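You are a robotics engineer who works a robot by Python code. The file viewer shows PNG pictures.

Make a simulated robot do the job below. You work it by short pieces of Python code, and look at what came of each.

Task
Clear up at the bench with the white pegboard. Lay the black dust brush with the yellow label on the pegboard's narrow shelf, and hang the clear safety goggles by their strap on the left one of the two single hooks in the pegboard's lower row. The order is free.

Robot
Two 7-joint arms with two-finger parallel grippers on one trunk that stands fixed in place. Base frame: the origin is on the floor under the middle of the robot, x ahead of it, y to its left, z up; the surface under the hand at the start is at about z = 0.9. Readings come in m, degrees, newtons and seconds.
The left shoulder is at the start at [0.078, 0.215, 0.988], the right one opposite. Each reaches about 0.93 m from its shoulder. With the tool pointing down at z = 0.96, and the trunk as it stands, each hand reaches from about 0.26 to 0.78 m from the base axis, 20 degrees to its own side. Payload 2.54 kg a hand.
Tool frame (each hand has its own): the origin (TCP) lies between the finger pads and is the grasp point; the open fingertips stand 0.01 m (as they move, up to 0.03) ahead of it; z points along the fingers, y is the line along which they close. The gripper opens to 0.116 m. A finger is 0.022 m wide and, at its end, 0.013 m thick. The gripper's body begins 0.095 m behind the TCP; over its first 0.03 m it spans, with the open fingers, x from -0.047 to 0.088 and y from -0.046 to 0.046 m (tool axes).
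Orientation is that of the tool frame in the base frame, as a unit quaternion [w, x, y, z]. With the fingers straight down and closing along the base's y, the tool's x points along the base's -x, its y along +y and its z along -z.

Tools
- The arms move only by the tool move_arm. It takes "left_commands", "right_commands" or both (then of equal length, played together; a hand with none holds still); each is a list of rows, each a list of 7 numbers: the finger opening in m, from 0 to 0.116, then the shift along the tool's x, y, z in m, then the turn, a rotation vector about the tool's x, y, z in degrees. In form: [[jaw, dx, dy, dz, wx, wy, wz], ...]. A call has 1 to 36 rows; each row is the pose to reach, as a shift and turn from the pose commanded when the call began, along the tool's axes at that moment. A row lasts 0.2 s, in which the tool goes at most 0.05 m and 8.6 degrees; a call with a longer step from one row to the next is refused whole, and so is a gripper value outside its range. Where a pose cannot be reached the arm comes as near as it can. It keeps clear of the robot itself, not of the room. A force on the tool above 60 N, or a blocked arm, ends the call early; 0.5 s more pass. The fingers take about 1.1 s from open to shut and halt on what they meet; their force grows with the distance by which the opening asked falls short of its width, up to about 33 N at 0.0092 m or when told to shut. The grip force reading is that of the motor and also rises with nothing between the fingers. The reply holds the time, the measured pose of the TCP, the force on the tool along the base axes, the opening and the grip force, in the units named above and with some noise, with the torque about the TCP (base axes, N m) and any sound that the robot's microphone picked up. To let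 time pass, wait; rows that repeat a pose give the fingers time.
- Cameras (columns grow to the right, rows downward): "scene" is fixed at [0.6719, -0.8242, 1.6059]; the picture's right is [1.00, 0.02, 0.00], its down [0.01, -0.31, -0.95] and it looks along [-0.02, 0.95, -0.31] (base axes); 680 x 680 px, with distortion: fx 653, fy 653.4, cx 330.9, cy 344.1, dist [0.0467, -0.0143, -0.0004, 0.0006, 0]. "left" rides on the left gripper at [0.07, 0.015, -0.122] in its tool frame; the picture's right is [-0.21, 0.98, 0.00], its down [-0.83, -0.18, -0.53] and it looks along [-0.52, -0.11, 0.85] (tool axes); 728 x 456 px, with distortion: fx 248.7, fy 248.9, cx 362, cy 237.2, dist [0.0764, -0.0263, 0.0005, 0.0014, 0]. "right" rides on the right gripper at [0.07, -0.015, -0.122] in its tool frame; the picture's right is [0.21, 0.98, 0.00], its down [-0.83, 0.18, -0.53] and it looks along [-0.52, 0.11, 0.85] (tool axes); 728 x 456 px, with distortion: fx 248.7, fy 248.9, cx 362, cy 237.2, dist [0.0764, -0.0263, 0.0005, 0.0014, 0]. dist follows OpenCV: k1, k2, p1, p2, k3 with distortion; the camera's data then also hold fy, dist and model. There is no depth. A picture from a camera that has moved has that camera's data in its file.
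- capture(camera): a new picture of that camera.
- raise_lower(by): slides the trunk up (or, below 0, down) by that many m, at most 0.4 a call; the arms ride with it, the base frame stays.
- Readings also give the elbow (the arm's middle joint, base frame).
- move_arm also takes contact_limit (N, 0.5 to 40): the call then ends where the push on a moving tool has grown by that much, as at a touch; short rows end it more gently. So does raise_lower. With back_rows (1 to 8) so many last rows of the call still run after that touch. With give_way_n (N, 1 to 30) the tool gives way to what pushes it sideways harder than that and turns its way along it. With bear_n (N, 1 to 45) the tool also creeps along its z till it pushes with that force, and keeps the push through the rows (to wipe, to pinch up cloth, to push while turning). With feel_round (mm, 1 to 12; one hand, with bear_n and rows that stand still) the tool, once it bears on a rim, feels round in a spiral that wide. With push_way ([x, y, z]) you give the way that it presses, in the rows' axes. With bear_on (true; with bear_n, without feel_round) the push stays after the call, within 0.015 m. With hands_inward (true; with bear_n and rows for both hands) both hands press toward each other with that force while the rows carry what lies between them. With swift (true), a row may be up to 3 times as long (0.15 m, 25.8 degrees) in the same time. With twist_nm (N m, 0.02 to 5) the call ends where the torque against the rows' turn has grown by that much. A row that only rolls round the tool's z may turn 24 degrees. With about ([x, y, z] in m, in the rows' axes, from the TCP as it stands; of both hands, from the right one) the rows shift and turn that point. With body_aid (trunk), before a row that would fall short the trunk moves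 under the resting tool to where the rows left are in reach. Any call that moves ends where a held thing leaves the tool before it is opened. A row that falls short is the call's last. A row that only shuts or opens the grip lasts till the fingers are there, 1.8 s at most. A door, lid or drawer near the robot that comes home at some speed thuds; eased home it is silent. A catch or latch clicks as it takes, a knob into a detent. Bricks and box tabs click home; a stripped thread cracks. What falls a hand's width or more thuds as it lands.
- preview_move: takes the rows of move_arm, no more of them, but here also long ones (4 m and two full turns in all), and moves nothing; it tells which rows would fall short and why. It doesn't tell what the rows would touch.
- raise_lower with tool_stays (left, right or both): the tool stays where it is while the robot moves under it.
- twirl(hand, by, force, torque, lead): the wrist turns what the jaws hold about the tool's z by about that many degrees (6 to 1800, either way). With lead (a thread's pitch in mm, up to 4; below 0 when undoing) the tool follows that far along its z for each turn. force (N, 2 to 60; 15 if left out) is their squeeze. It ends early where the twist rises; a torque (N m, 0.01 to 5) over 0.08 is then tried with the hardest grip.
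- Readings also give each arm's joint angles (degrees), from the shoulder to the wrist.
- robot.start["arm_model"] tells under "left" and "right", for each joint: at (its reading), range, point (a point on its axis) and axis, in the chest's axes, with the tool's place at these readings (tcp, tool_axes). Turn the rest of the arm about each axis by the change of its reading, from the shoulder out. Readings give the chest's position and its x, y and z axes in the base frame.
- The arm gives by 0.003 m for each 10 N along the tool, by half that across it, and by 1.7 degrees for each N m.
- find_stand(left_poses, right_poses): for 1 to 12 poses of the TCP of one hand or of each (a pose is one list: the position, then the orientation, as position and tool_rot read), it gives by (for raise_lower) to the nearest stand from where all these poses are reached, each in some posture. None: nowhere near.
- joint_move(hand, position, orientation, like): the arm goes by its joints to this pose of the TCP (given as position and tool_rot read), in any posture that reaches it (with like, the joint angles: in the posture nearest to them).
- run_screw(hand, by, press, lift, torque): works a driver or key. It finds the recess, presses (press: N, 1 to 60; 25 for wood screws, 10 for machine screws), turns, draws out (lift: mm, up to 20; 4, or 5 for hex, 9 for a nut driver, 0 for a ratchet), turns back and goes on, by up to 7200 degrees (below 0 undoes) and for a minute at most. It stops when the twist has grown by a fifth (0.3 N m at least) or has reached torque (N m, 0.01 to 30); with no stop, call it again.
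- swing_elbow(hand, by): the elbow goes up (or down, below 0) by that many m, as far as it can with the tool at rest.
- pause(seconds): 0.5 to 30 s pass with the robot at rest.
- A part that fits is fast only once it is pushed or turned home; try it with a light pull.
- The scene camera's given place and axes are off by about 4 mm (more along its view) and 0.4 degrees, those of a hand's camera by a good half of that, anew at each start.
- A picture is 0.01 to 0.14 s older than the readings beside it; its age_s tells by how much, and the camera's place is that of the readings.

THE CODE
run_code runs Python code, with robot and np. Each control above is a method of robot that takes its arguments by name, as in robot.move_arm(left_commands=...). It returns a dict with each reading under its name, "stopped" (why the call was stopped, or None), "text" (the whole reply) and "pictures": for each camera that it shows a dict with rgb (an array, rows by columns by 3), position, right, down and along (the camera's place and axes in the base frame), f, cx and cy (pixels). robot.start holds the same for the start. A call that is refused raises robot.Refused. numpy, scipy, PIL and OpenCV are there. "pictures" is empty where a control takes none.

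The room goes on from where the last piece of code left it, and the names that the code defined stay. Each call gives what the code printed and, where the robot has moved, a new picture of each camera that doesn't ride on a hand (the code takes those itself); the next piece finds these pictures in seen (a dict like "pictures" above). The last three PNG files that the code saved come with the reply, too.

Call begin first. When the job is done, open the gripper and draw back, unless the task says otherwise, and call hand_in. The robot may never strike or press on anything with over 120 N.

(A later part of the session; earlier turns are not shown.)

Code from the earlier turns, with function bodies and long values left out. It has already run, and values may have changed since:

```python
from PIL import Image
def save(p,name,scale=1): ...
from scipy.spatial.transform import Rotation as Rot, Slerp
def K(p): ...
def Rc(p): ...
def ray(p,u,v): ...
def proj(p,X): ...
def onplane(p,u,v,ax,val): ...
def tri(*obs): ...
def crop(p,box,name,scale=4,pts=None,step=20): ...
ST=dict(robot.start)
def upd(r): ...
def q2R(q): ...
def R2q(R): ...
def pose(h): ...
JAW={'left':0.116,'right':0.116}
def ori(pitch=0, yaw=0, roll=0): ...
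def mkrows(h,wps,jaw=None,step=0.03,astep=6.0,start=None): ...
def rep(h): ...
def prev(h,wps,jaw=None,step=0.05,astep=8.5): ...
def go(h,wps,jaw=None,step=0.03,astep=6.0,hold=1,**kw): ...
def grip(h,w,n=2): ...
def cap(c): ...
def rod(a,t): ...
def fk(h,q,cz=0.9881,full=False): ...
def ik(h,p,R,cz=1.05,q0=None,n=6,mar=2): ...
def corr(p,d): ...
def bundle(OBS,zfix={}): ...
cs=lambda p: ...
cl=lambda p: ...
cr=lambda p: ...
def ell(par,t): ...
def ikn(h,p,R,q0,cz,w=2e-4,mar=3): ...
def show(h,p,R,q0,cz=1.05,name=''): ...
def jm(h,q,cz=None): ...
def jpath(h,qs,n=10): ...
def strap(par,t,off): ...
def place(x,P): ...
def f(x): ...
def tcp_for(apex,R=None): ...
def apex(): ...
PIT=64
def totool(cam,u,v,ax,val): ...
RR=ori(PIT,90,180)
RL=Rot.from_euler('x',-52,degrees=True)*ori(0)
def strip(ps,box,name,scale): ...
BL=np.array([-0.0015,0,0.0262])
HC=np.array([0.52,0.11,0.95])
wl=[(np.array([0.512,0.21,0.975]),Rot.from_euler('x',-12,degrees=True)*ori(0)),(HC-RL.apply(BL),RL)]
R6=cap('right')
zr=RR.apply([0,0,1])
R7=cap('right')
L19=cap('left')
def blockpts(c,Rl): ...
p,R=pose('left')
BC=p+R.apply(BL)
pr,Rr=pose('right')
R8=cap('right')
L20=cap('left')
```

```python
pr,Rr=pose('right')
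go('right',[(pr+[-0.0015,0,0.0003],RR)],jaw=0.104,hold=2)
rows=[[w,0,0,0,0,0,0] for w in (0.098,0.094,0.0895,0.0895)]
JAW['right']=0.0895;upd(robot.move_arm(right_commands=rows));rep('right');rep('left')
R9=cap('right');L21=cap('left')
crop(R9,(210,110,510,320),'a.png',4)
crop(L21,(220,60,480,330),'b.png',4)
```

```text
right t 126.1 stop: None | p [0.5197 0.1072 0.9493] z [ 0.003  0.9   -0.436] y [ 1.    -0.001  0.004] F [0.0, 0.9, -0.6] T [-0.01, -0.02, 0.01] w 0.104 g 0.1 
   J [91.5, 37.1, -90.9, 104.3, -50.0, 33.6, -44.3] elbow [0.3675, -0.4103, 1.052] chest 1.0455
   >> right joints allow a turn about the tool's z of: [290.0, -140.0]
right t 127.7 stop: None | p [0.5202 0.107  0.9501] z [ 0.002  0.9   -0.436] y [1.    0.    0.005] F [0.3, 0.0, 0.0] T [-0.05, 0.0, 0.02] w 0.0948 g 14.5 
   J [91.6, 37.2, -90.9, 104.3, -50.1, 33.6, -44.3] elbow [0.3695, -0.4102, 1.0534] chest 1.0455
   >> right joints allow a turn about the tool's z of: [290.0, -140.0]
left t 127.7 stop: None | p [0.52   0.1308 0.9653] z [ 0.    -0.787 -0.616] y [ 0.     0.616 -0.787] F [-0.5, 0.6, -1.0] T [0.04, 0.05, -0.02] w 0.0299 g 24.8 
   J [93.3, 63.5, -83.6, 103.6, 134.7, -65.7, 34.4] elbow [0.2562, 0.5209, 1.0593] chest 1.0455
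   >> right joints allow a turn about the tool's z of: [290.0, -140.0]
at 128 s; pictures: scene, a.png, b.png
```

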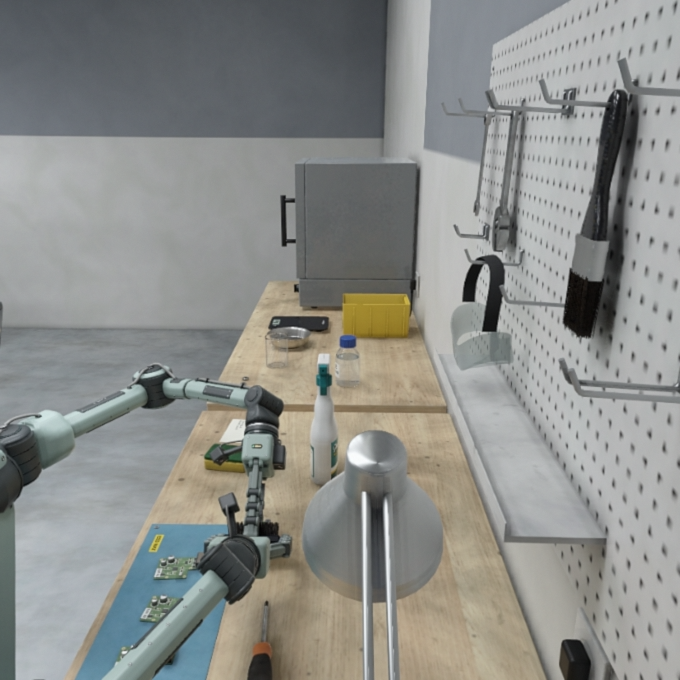

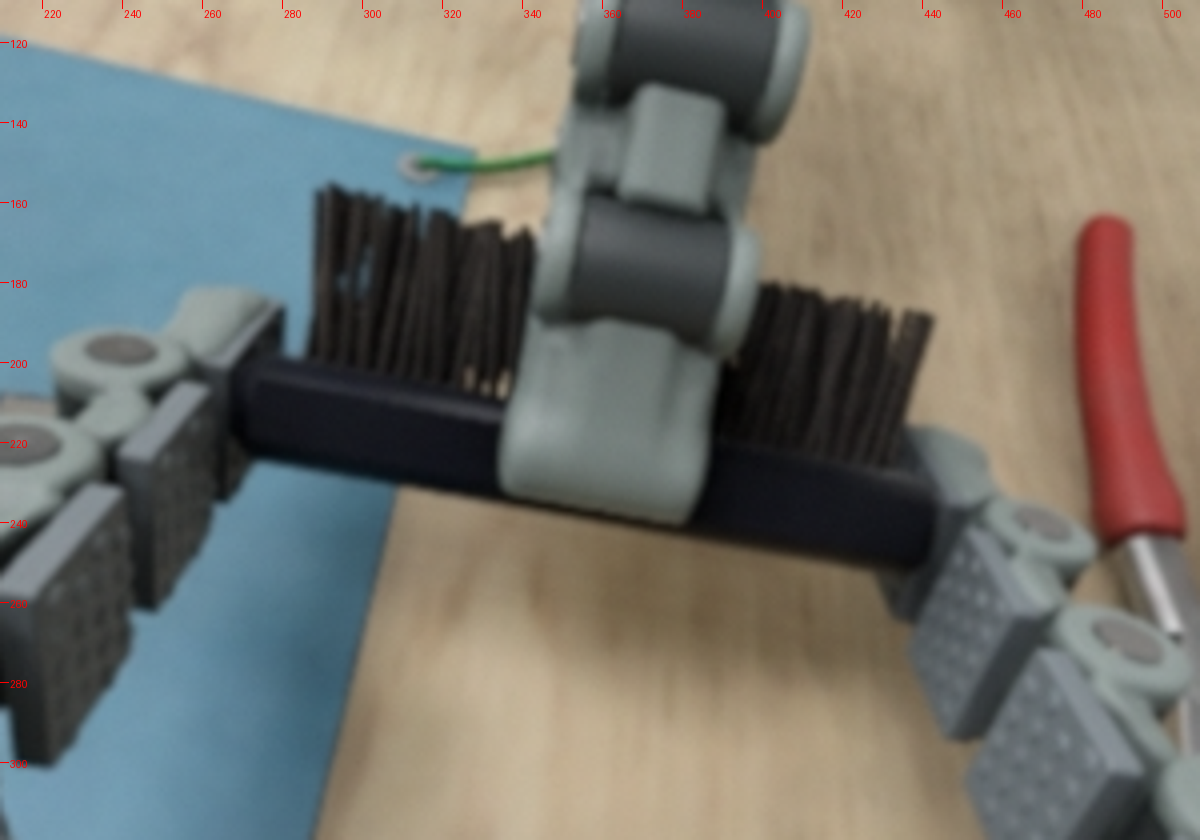

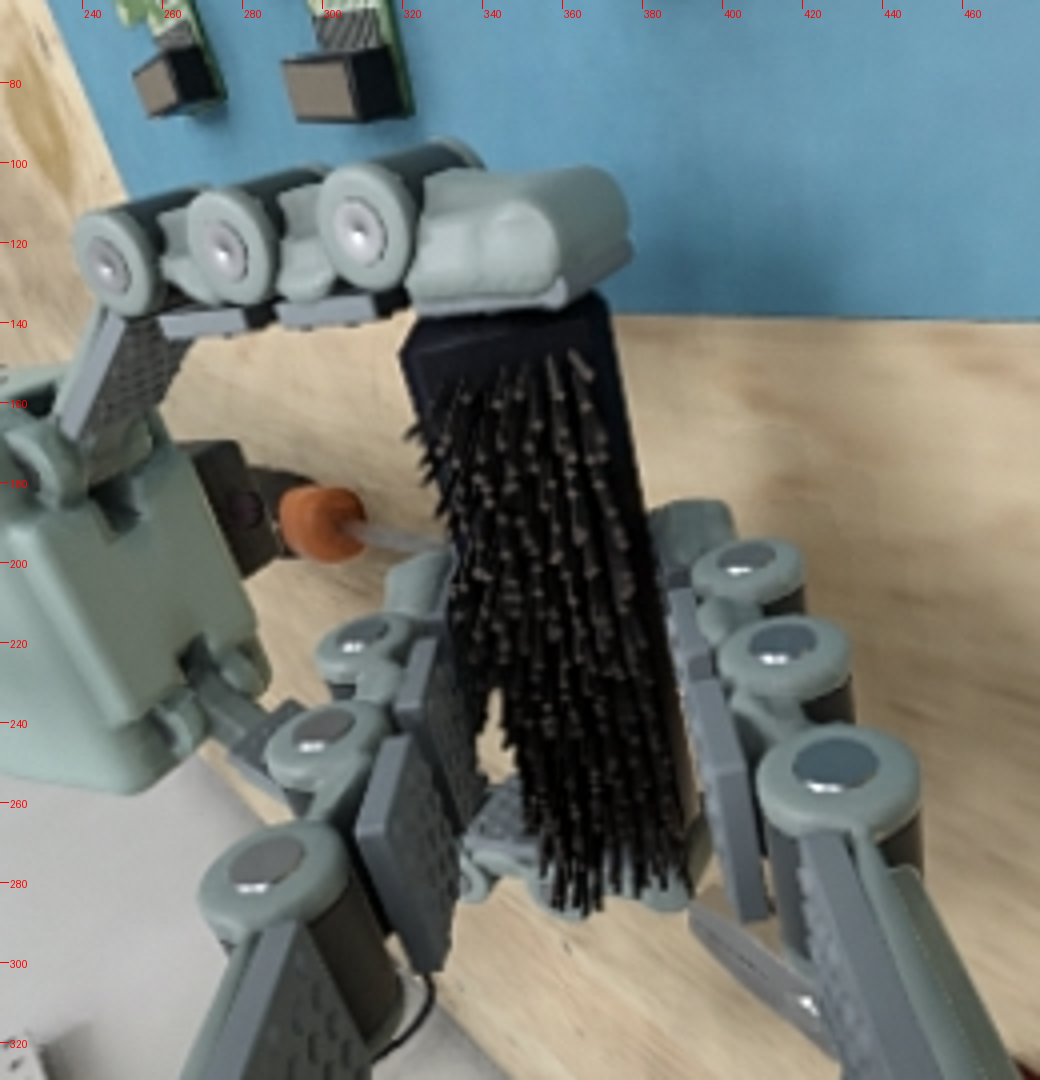

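```python
grip('left',0.046,3)
Ra=cap('right');La=cap('left')
upd(robot.pause(seconds=10));rep('right')
Rb=cap('right');Lb=cap('left')
strip([R9,Ra,Rb],(240,130,470,280),'a.png',2.2)
strip([L21,La,Lb],(280,90,430,300),'b.png',3.3)
```

```text
left t 128.9 stop: None | p [0.52   0.1308 0.9653] z [ 0.    -0.787 -0.616] y [ 0.     0.616 -0.787] F [0.2, 0.2, 0.1] T [0.03, -0.03, 0.03] w 0.046 g 0.0 
   J [93.3, 63.5, -83.6, 103.6, 134.7, -65.7, 34.4] elbow [0.2562, 0.5209, 1.0593] chest 1.0455
   >> left joints allow a turn about the tool's z of: [220.0, -160.0]
right t 138.9 stop: None | p [0.5201 0.1071 0.9499] z [ 0.003  0.9   -0.436] y [ 1.    -0.001  0.004] F [0.3, -0.1, 0.2] T [-0.02, -0.01, -0.03] w 0.0948 g 15.4 
   J [91.5, 37.2, -90.9, 104.3, -50.1, 33.6, -44.3] elbow [0.3705, -0.4104, 1.0539] chest 1.0455
at 139 s; pictures: scene, a.png, b.png
```

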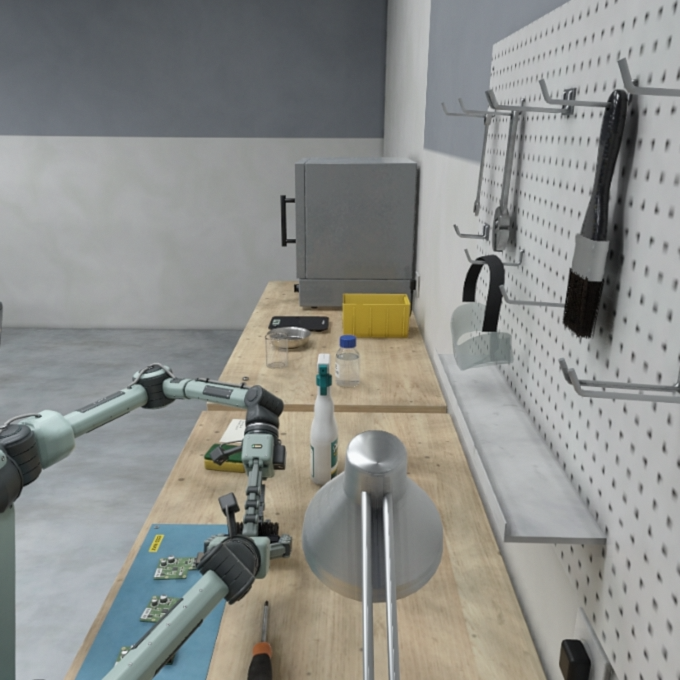

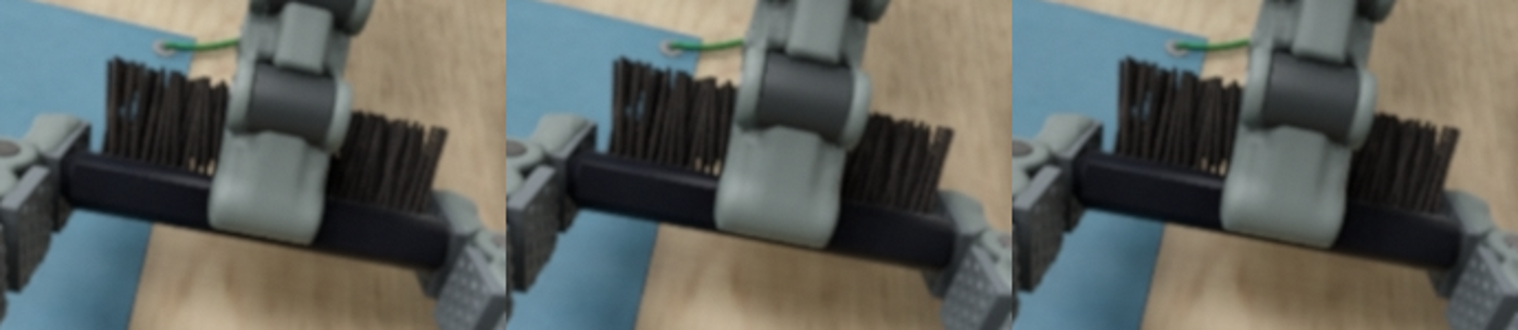

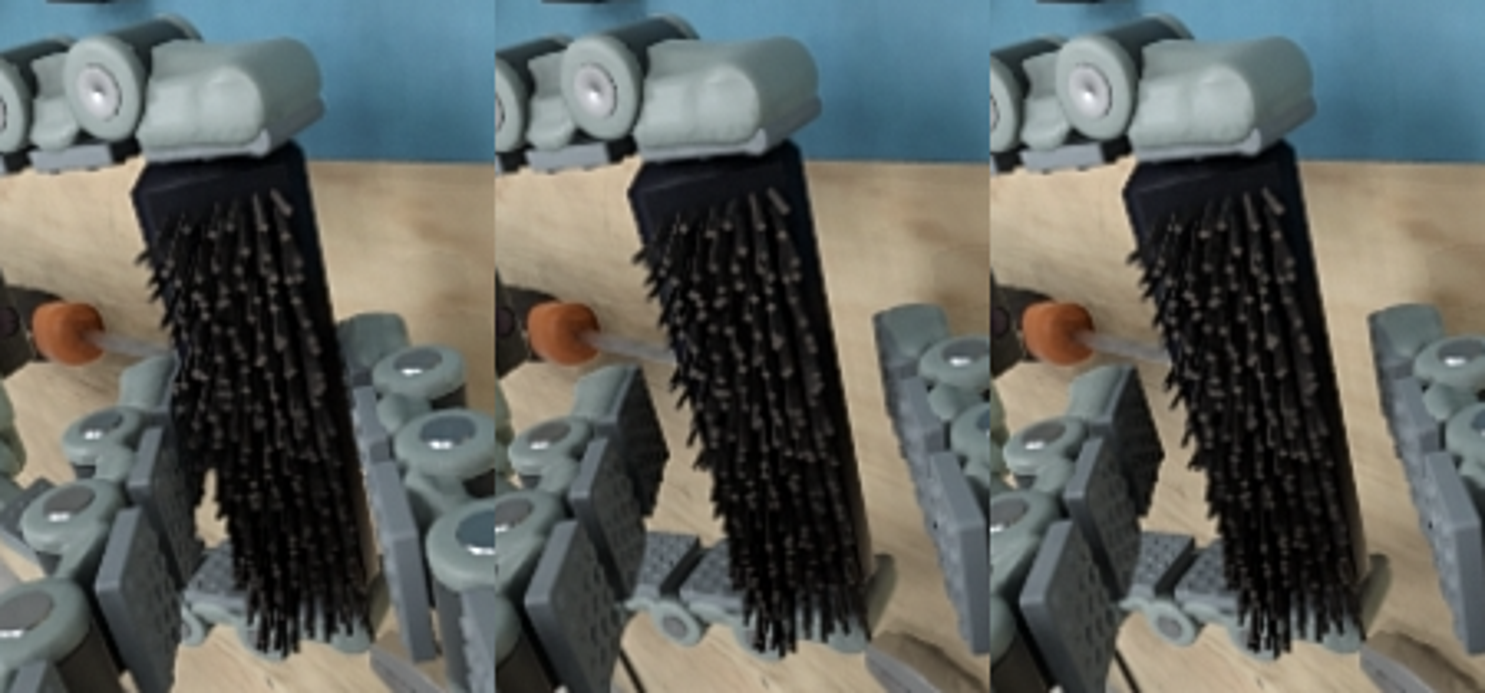

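```python
p,R=pose('left');zl=R.apply([0,0,1])
go('left',[(p-0.045*zl,R)],step=0.01)
go('left',[([0.48,0.20,1.06],Rot.from_euler('x',-40,degrees=True)*ori(10)),([0.47,0.30,1.22],ori(45,-25)),([0.46,0.42,1.33],ori(68,-20))],step=0.03)
pr,Rr=pose('right')
go('right',[(pr+[0,0.06,0.01],ori(PIT,98,180)),(pr+[0,-0.02,0.03],ori(PIT,86,180)),(pr+[0,0.06,0.01],ori(PIT,98,180)),(pr+[0,0,0.02],RR)],step=0.025,hold=2)
Rc_=cap('right')
strip([Ra,Rc_],(240,130,470,280),'a.png',3)
```

```text
left t 140.4 stop: None | p [0.5191 0.1659 0.9938] z [ 0.    -0.787 -0.616] y [ 0.     0.616 -0.787] F [-0.3, 0.1, -0.3] T [0.01, 0.01, -0.02] w 0.046 g 0.1 
   J [93.0, 66.2, -80.2, 101.0, 136.2, -71.6, 32.8] elbow [0.2362, 0.5299, 1.0681] chest 1.0555
   >> left joints allow a turn about the tool's z of: [210.0, -160.0]
left t 145.3 stop: None | p [0.4619 0.4222 1.3315] z [ 0.87  -0.318 -0.376] y [ 0.343  0.939 -0.002] F [0.2, -0.4, 0.0] T [0.01, -0.01, 0.01] w 0.046 g 0.1 
   J [126.4, 80.2, -58.6, 95.2, 103.3, -87.5, 5.8] elbow [0.1311, 0.5594, 1.1093] chest 1.0543
   >> left joints allow a turn about the tool's z of: [170.0, -160.0]
right t 149.2 stop: None | p [0.5214 0.1078 0.9705] z [-0.007  0.898 -0.439] y [ 1.     0.007 -0.001] F [0.7, 1.0, -0.7] T [0.02, -0.01, 0.01] w 0.0948 g 15.0 
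   J [92.5, 36.7, -89.8, 103.5, -49.2, 35.5, -43.7] elbow [0.3704, -0.4078, 1.0649] chest 1.0523
   >> right joints allow a turn about the tool's z of: [290.0, -140.0]
at 149 s; pictures: scene, a.png
```

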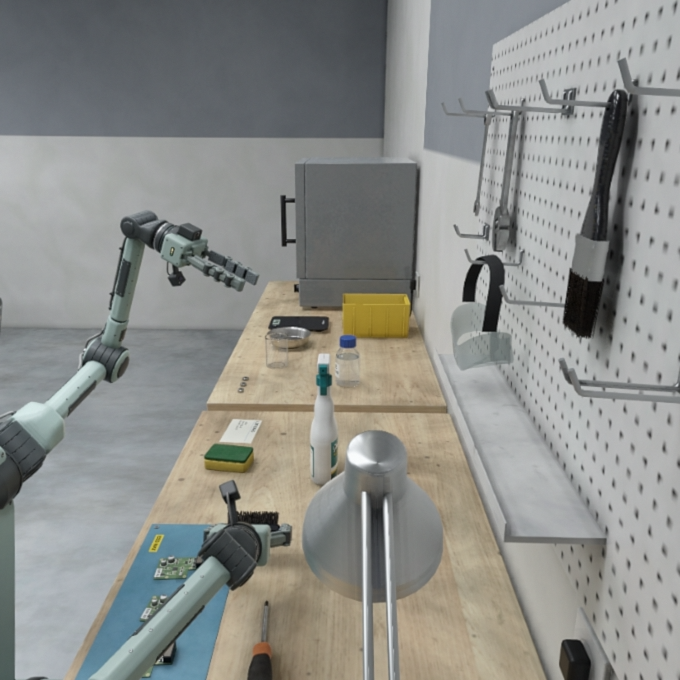

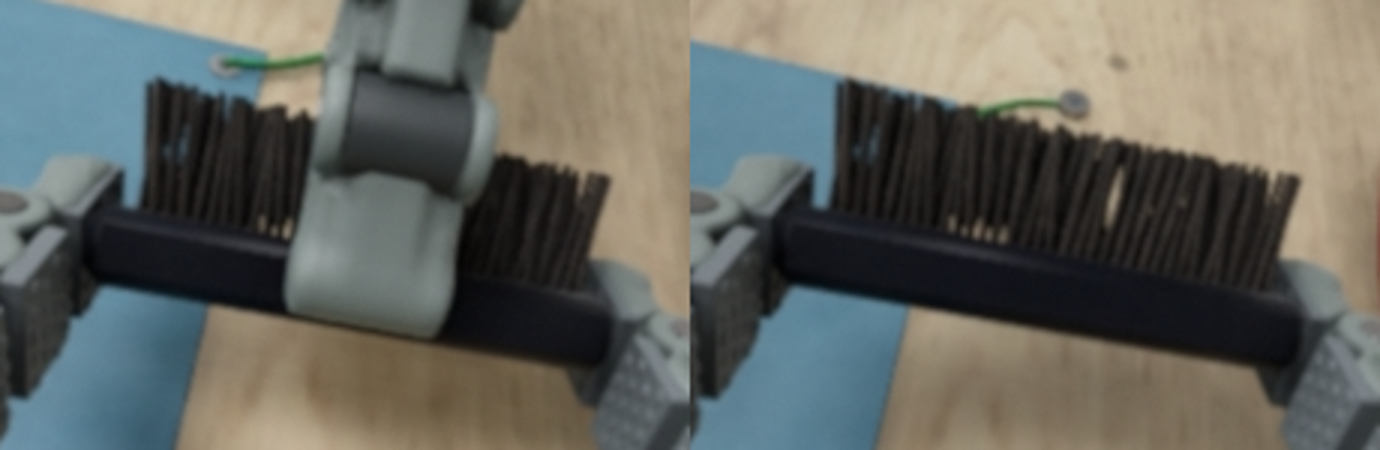

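```python
def prevp(h,path):
    p0,R0_=pose(h)
    rows=[[JAW[h]]+[float(x) for x in R0_.inv().apply(np.array(p)-p0)]+[float(x) for x in np.degrees((R0_.inv()*R).as_rotvec())] for p,R in path]
    print(robot.preview_move(**{h+'_commands':rows})['text'])
path=[([0.54,0.09,1.03],ori(PIT,80,180)),([0.60,0.05,1.07],ori(PIT,45,150)),([0.62,0.04,1.08],ori(PIT,38,90)),([0.64,0.03,1.10],ori(PIT,30,45)),([0.68,0.0,1.20],ori(PIT,20,0)),([0.75,-0.07,1.29],ori(PIT,8,0)),([0.868,-0.09,1.285],ori(PIT,3,0)),([0.868,-0.09,1.25],ori(PIT,3,0))]
q=ST['right_joint angles']
for p,R in path: q=show('right',p,R,q,1.05)
prevp('right',path)
```

```text
0.0 [105.  40. -95. 107. -54.  30. -27.] elbow [ 0.351 -0.423  1.121]
 0.0 [ 108.   39.  -89.  114. -115.   43.   18.] elbow [ 0.348 -0.422  1.135]
 0.0 [ 119.   37. -101.  112. -118.   41.  -30.] elbow [ 0.335 -0.409  1.189]
 0.0 [ 129.   32. -111.  109. -117.   41.  -64.] elbow [ 0.319 -0.385  1.239]
 0.0 [ 137.   27. -110.   95. -101.   48. -119.] elbow [ 0.3   -0.36   1.279]
 0.0 [ 137.   22. -108.   70.  -93.   57. -133.] elbow [ 0.31  -0.327  1.288]
 0.0 [ 124.    3. -105.   27.  -88.   55. -155.] elbow [ 0.372 -0.216  1.24 ]
 0.0 [ 123.    8. -108.   39.  -92.   52. -146.] elbow [ 0.372 -0.248  1.237]
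every row is in reach
at 149 s; pictures: scene
```

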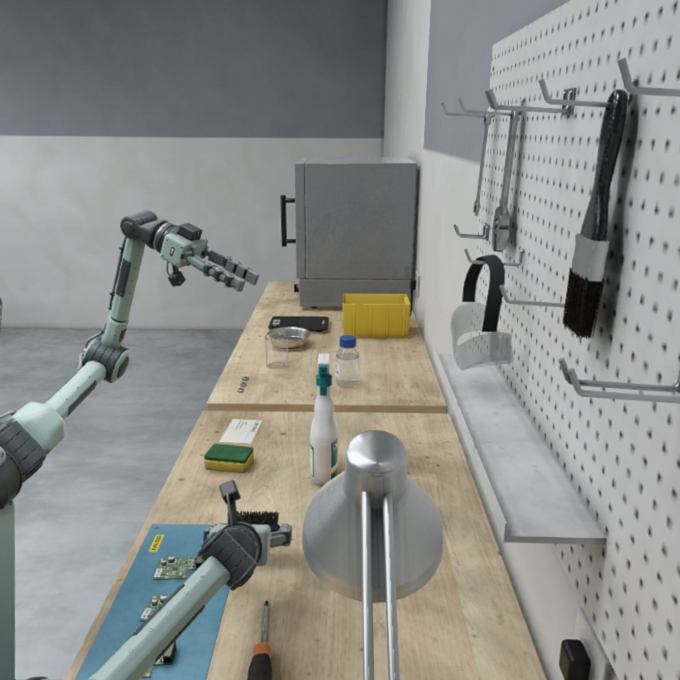

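```python
go('right',path[:4],step=0.02,astep=6,hold=1)
Rd=cap('right')
strip([Rc_,Rd],(240,130,470,280),'a.png',3)
```

```text
right t 155.4 stop: None | p [0.6393 0.0305 1.0994] z [ 0.78   0.446 -0.438] y [-0.078  0.765  0.64 ] F [0.5, 0.6, 0.5] T [-0.04, -0.03, 0.02] w 0.0948 g 15.3 
   J [141.9, 25.9, -126.5, 109.7, -117.9, 29.7, -52.2] elbow [0.2853, -0.3524, 1.3009] chest 1.0535
   >> right joints allow a turn about the tool's z of: [300.0, -160.0]
at 155 s; pictures: scene, a.png
```

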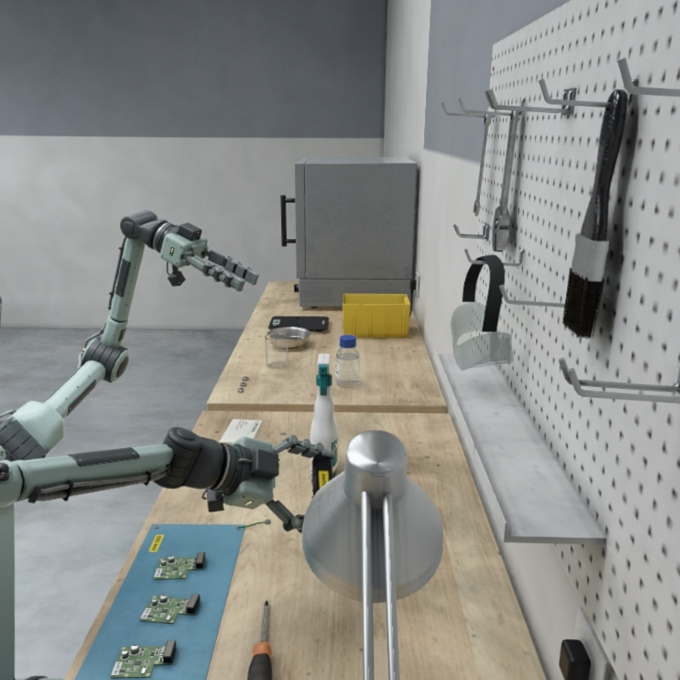

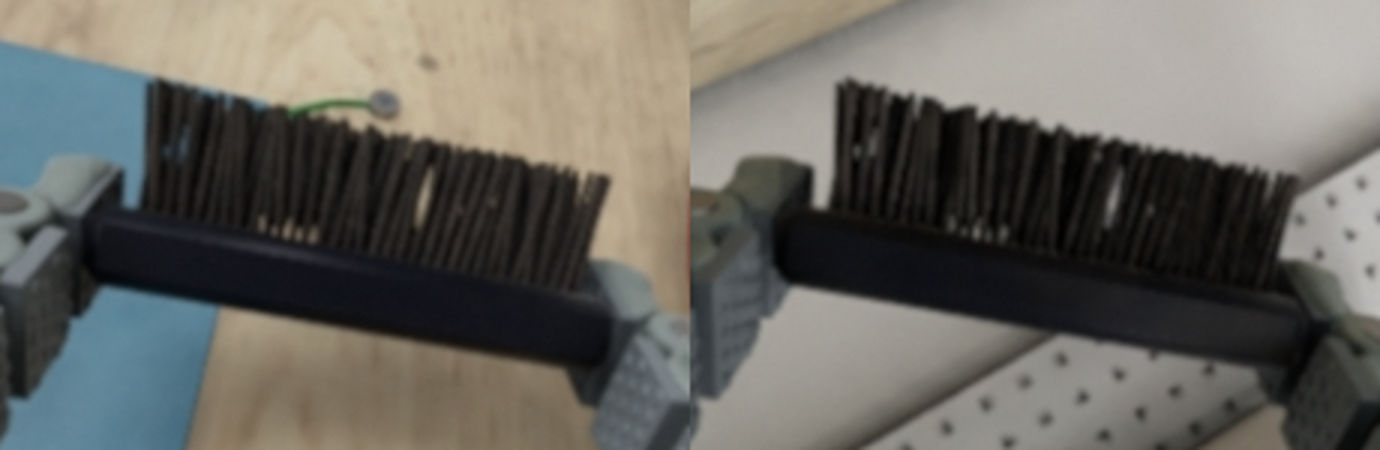

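```python
go('right',[path[4],([0.75,-0.08,1.29],ori(PIT,6,0))],step=0.018,astep=5,hold=2)
Re=cap('right');S20=cap('scene');L22=cap('left')
Image.fromarray(Re['rgb']).rotate(180).resize((1456,912),Image.LANCZOS).save('a.png')
crop(S20,(300,300,600,500),'b.png',4)
```

```text
right t 159.3 stop: None | p [ 0.7492 -0.0813  1.2893] z [ 0.896  0.091 -0.435] y [-0.102  0.995 -0.003] F [1.0, 0.3, -0.8] T [0.03, 0.0, 0.01] w 0.0948 g 14.6 
   J [143.3, 20.0, -120.0, 71.8, -85.7, 50.6, -130.7] elbow [0.2874, -0.3194, 1.3151] chest 1.055
   >> right joints allow a turn about the tool's z of: [310.0, -40.0]
at 159 s; pictures: scene, a.png, b.png
```

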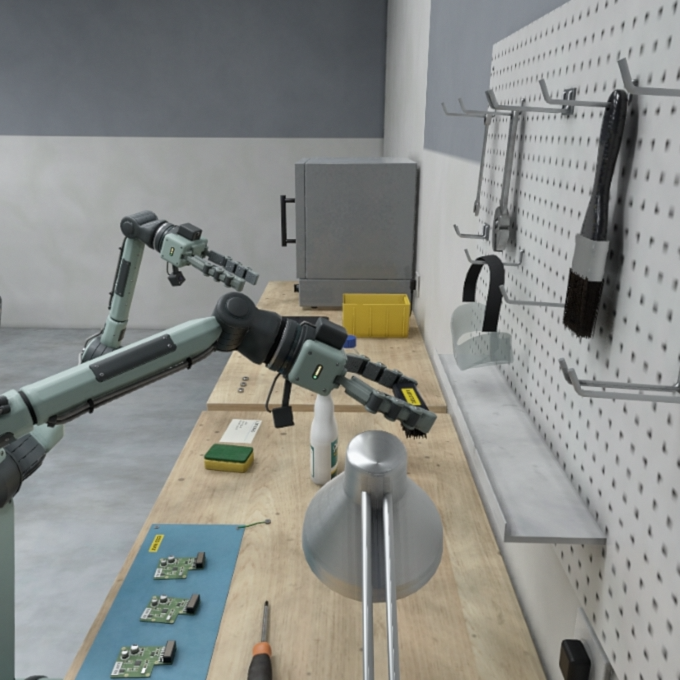

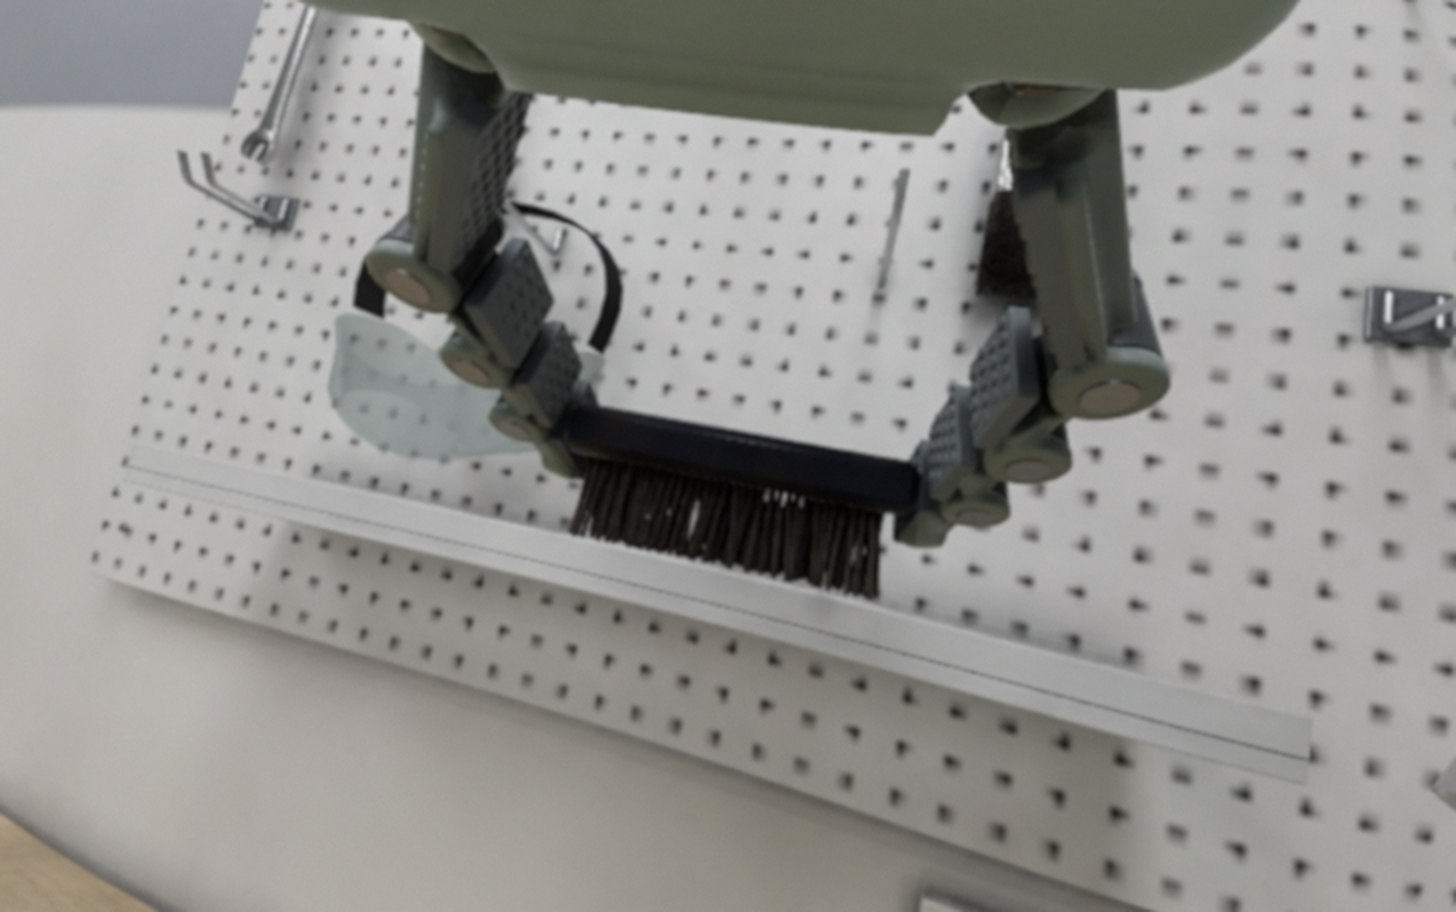

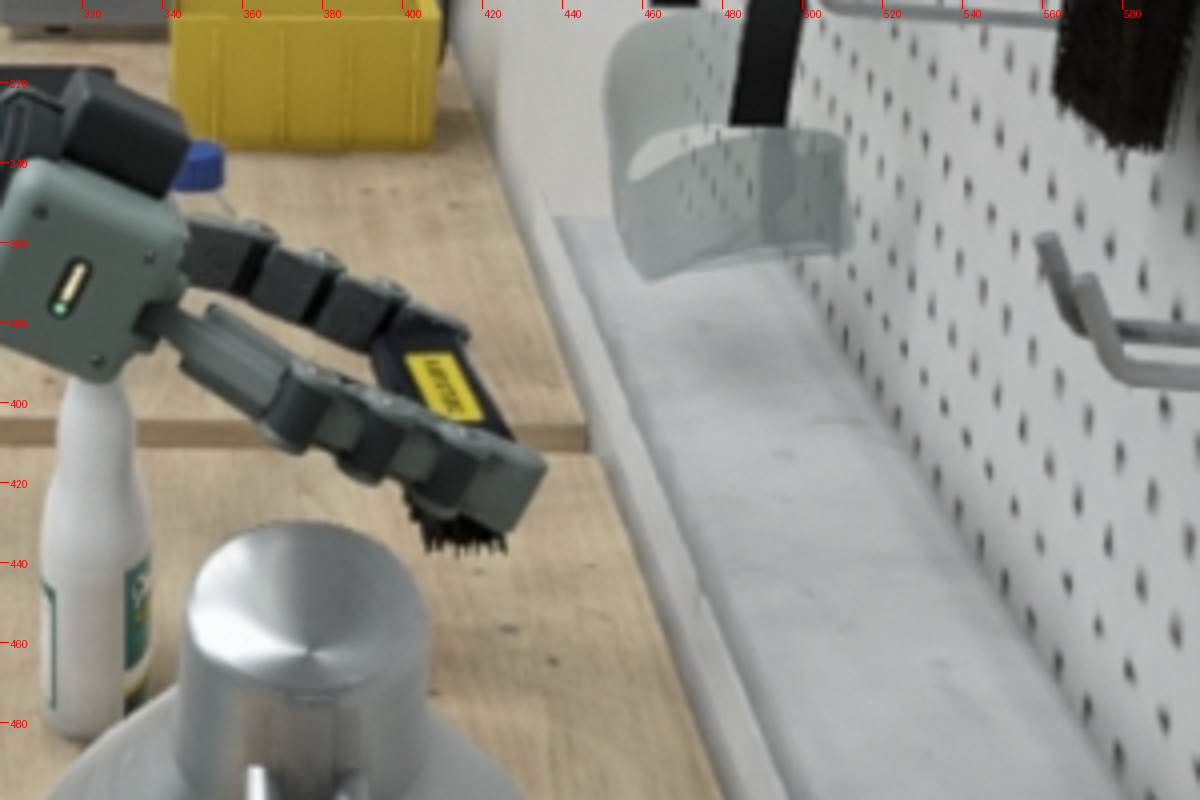

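```python
RP=ori(PIT,1,0)
w=[([0.80,-0.095,1.287],RP),([0.868,-0.098,1.285],RP),([0.873,-0.098,1.268],RP)]
r=prev('right',w)
if 'every row' in r['text']:
    go('right',w,step=0.008,contact_limit=3)
Rf=cap('right');S21=cap('scene')
Image.fromarray(Rf['rgb']).rotate(180).resize((1456,912),Image.LANCZOS).save('a.png')
crop(S21,(380,320,600,520),'b.png',5)
```

```text
5 rows: every row is in reach
right t 165.3 stop: None | p [ 0.8727 -0.096   1.2682] z [ 0.897  0.019 -0.442] y [-0.022  1.    -0.002] F [-0.5, -0.8, 0.3] T [0.02, -0.02, 0.01] w 0.0948 g 14.9 
   J [125.6, 4.1, -116.9, 31.5, -80.0, 50.6, -150.2] elbow [0.3677, -0.2205, 1.2518] chest 1.0543
   >> right joints allow a turn about the tool's z of: [320.0, -20.0]
at 165 s; pictures: scene, a.png, b.png
```

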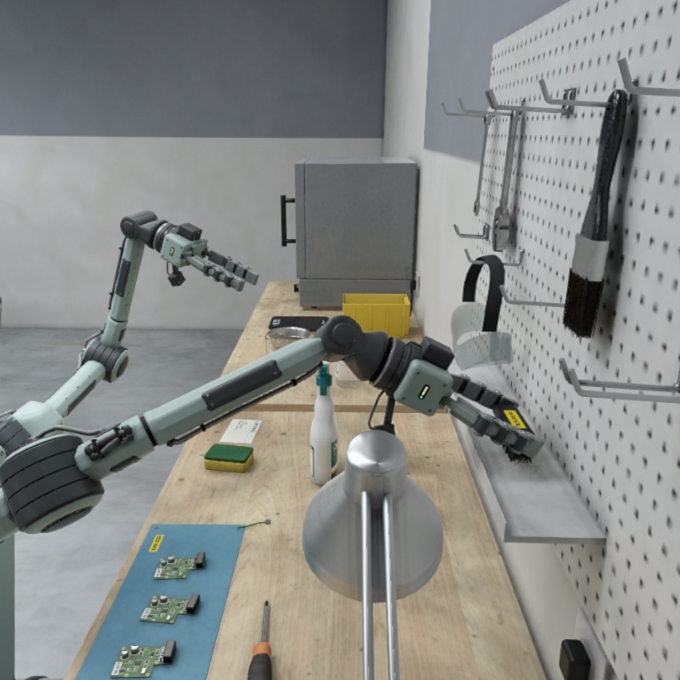

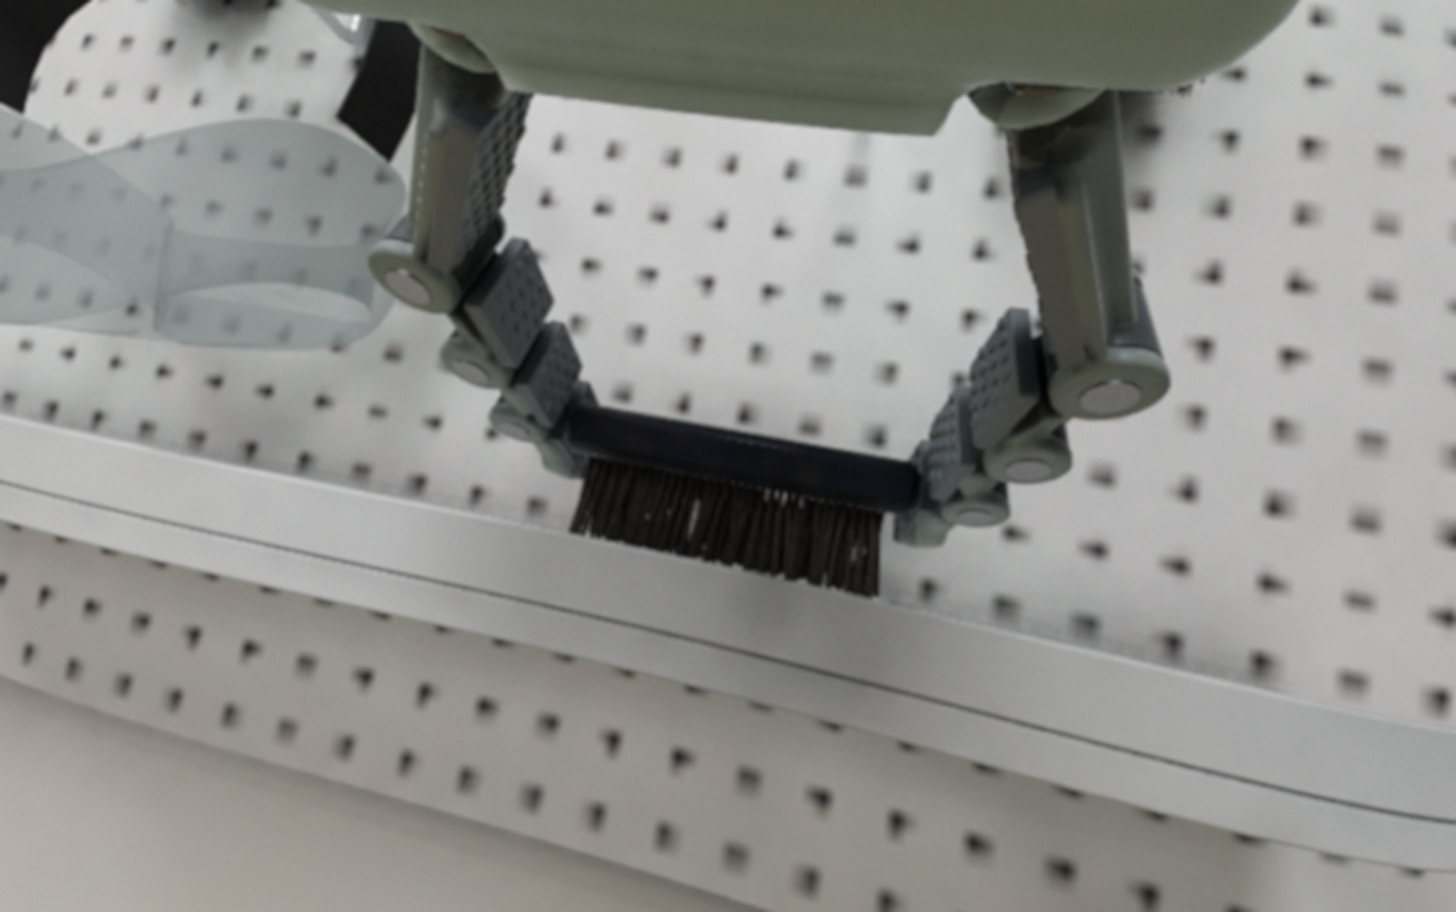

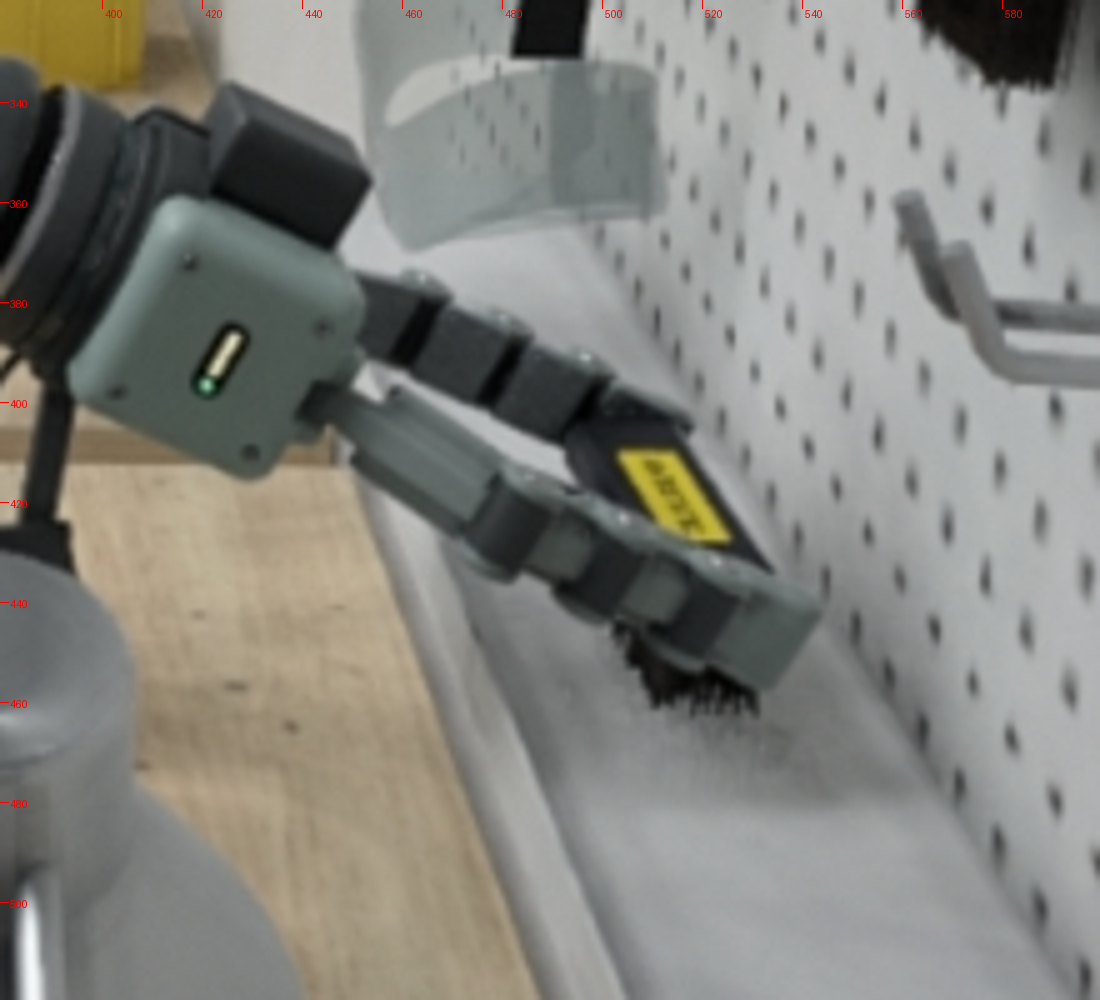

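```python
go('right',[([0.875,-0.097,1.250],RP)],step=0.0012,contact_limit=2)
upd(robot.pause(seconds=1));rep('right')
Rg=cap('right');S22=cap('scene')
Image.fromarray(Rg['rgb']).rotate(180).crop((200,150,560,380)).resize((1260,805),Image.LANCZOS).save('a.png')
crop(S22,(450,380,580,500),'b.png',7,step=10)
```

```text
right t 167.8 stop: stopped in row 10 (right hand): the force on the tool changed by as much as was asked; the commanded pose now lies on the row's line, as far along as the tool got | p [ 0.8751 -0.0965  1.2612] z [ 0.897  0.021 -0.442] y [-0.023  1.    -0.   ] F [0.0, -0.4, 0.1] T [0.02, 0.0, 0.01] w 0.0948 g 15.1 
   J [125.3, 4.6, -117.2, 32.8, -80.6, 50.0, -149.1] elbow [0.3716, -0.2231, 1.2509] chest 1.0543
   >> right joints allow a turn about the tool's z of: [320.0, -20.0] | stopped in row 10 (right hand): the force on the tool changed by as much as was asked; the commanded pose now lies on the row's line, as far along as the tool got
right t 168.8 stop: None | p [ 0.8748 -0.0964  1.262 ] z [ 0.897  0.019 -0.442] y [-0.022  1.    -0.002] F [0.0, 0.9, -0.4] T [-0.02, 0.01, 0.0] w 0.0948 g 15.0 
   J [125.3, 4.5, -117.1, 32.5, -80.5, 50.0, -149.3] elbow [0.3716, -0.2231, 1.2509] chest 1.0543
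at 169 s; pictures: scene, a.png, b.png
```

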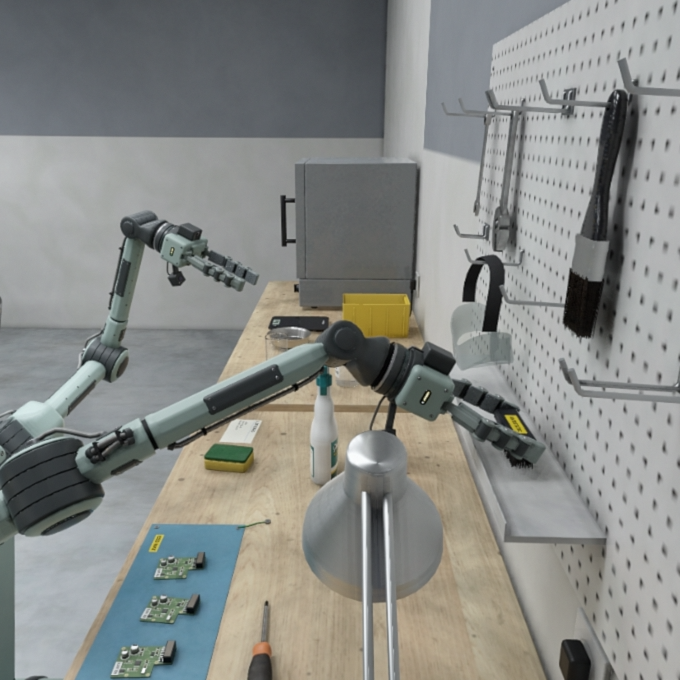

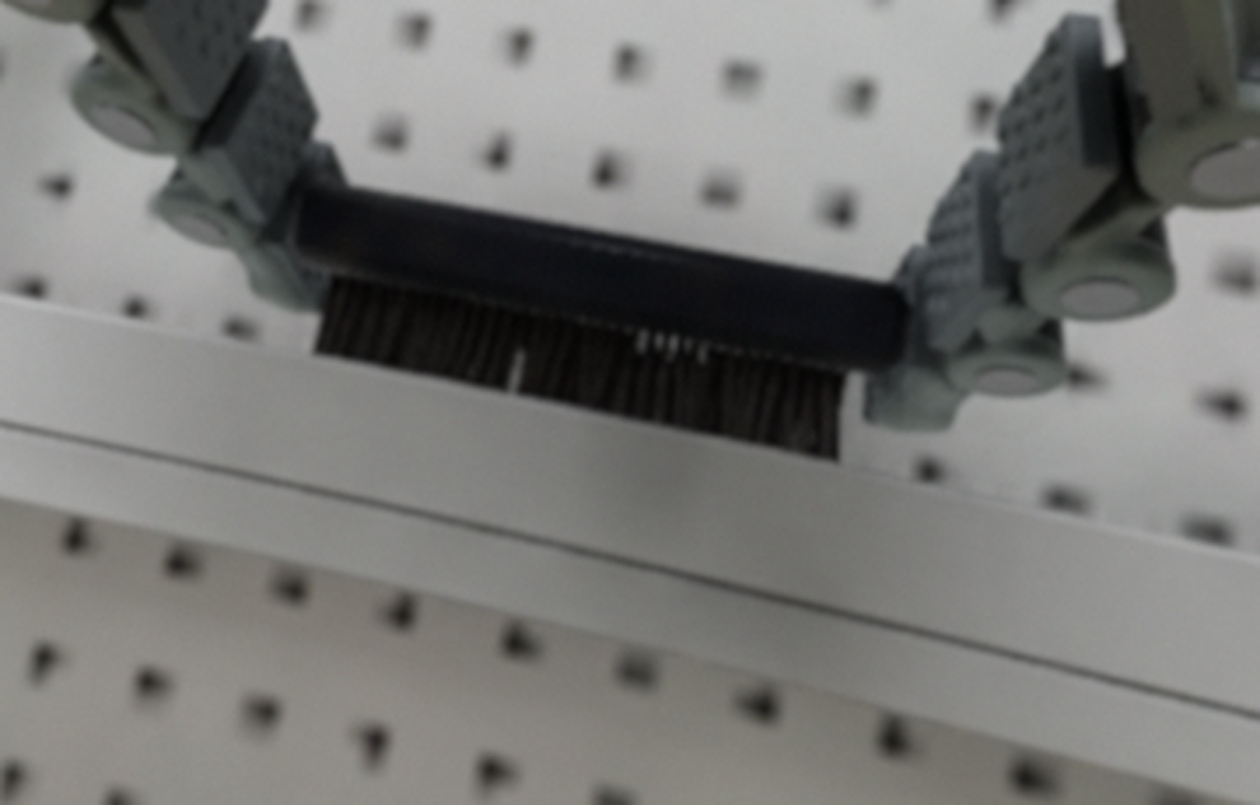

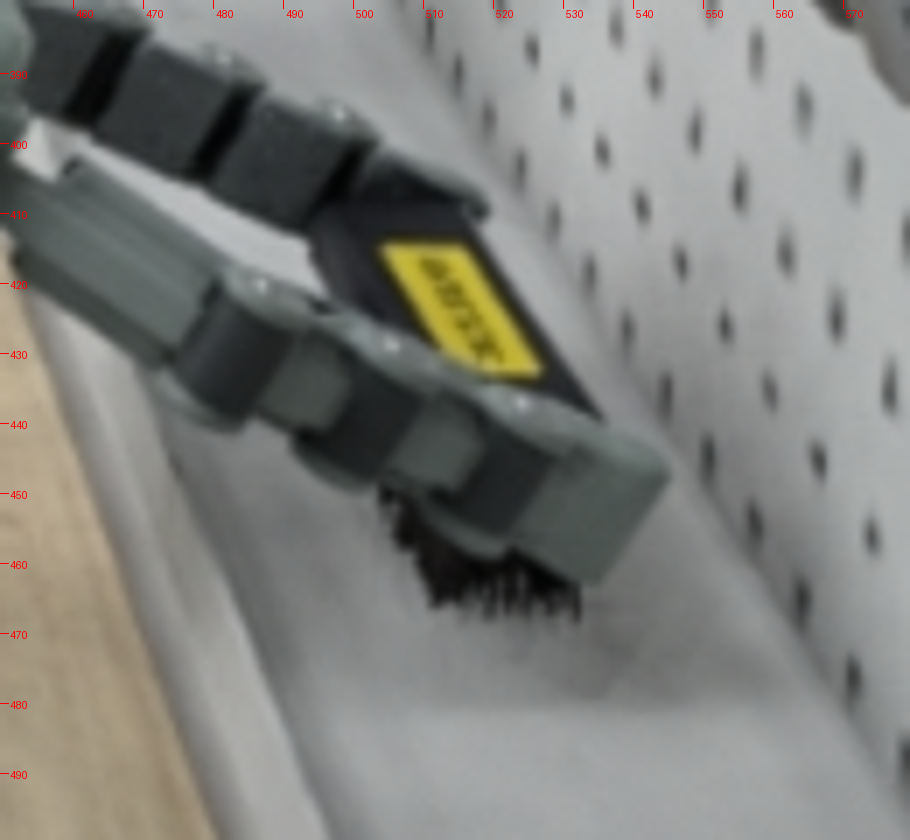

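```python
p,R=pose('right')
go('right',[(p+[0,0,-0.008],R)],step=0.0008,contact_limit=3.5)
upd(robot.pause(seconds=1));rep('right')
S23=cap('scene');crop(S23,(450,380,580,500),'b.png',7,step=10)
```

```text
right t 170.5 stop: stopped in row 6 (right hand): the force on the tool changed by as much as was asked; the commanded pose now lies on the row's line, as far along as the tool got | p [ 0.8756 -0.0965  1.2604] z [ 0.897  0.021 -0.442] y [-0.023  1.    -0.   ] F [-0.6, 0.2, -1.5] T [0.01, -0.01, -0.03] w 0.0948 g 14.7 
   J [125.2, 4.4, -117.1, 32.4, -80.6, 50.0, -149.3] elbow [0.3704, -0.226, 1.2467] chest 1.0543
   >> right joints allow a turn about the tool's z of: [320.0, -20.0] | stopped in row 6 (right hand): the force on the tool changed by as much as was asked; the commanded pose now lies on the row's line, as far along as the tool got
right t 171.5 stop: None | p [ 0.8752 -0.0958  1.2624] z [ 0.897  0.019 -0.441] y [-0.022  1.    -0.002] F [-0.3, 0.5, 0.2] T [0.02, -0.02, -0.02] w 0.0948 g 15.1 
   J [125.3, 4.5, -117.0, 32.4, -80.6, 50.1, -149.5] elbow [0.369, -0.2256, 1.2488] chest 1.0543
at 171 s; pictures: scene, b.png
```

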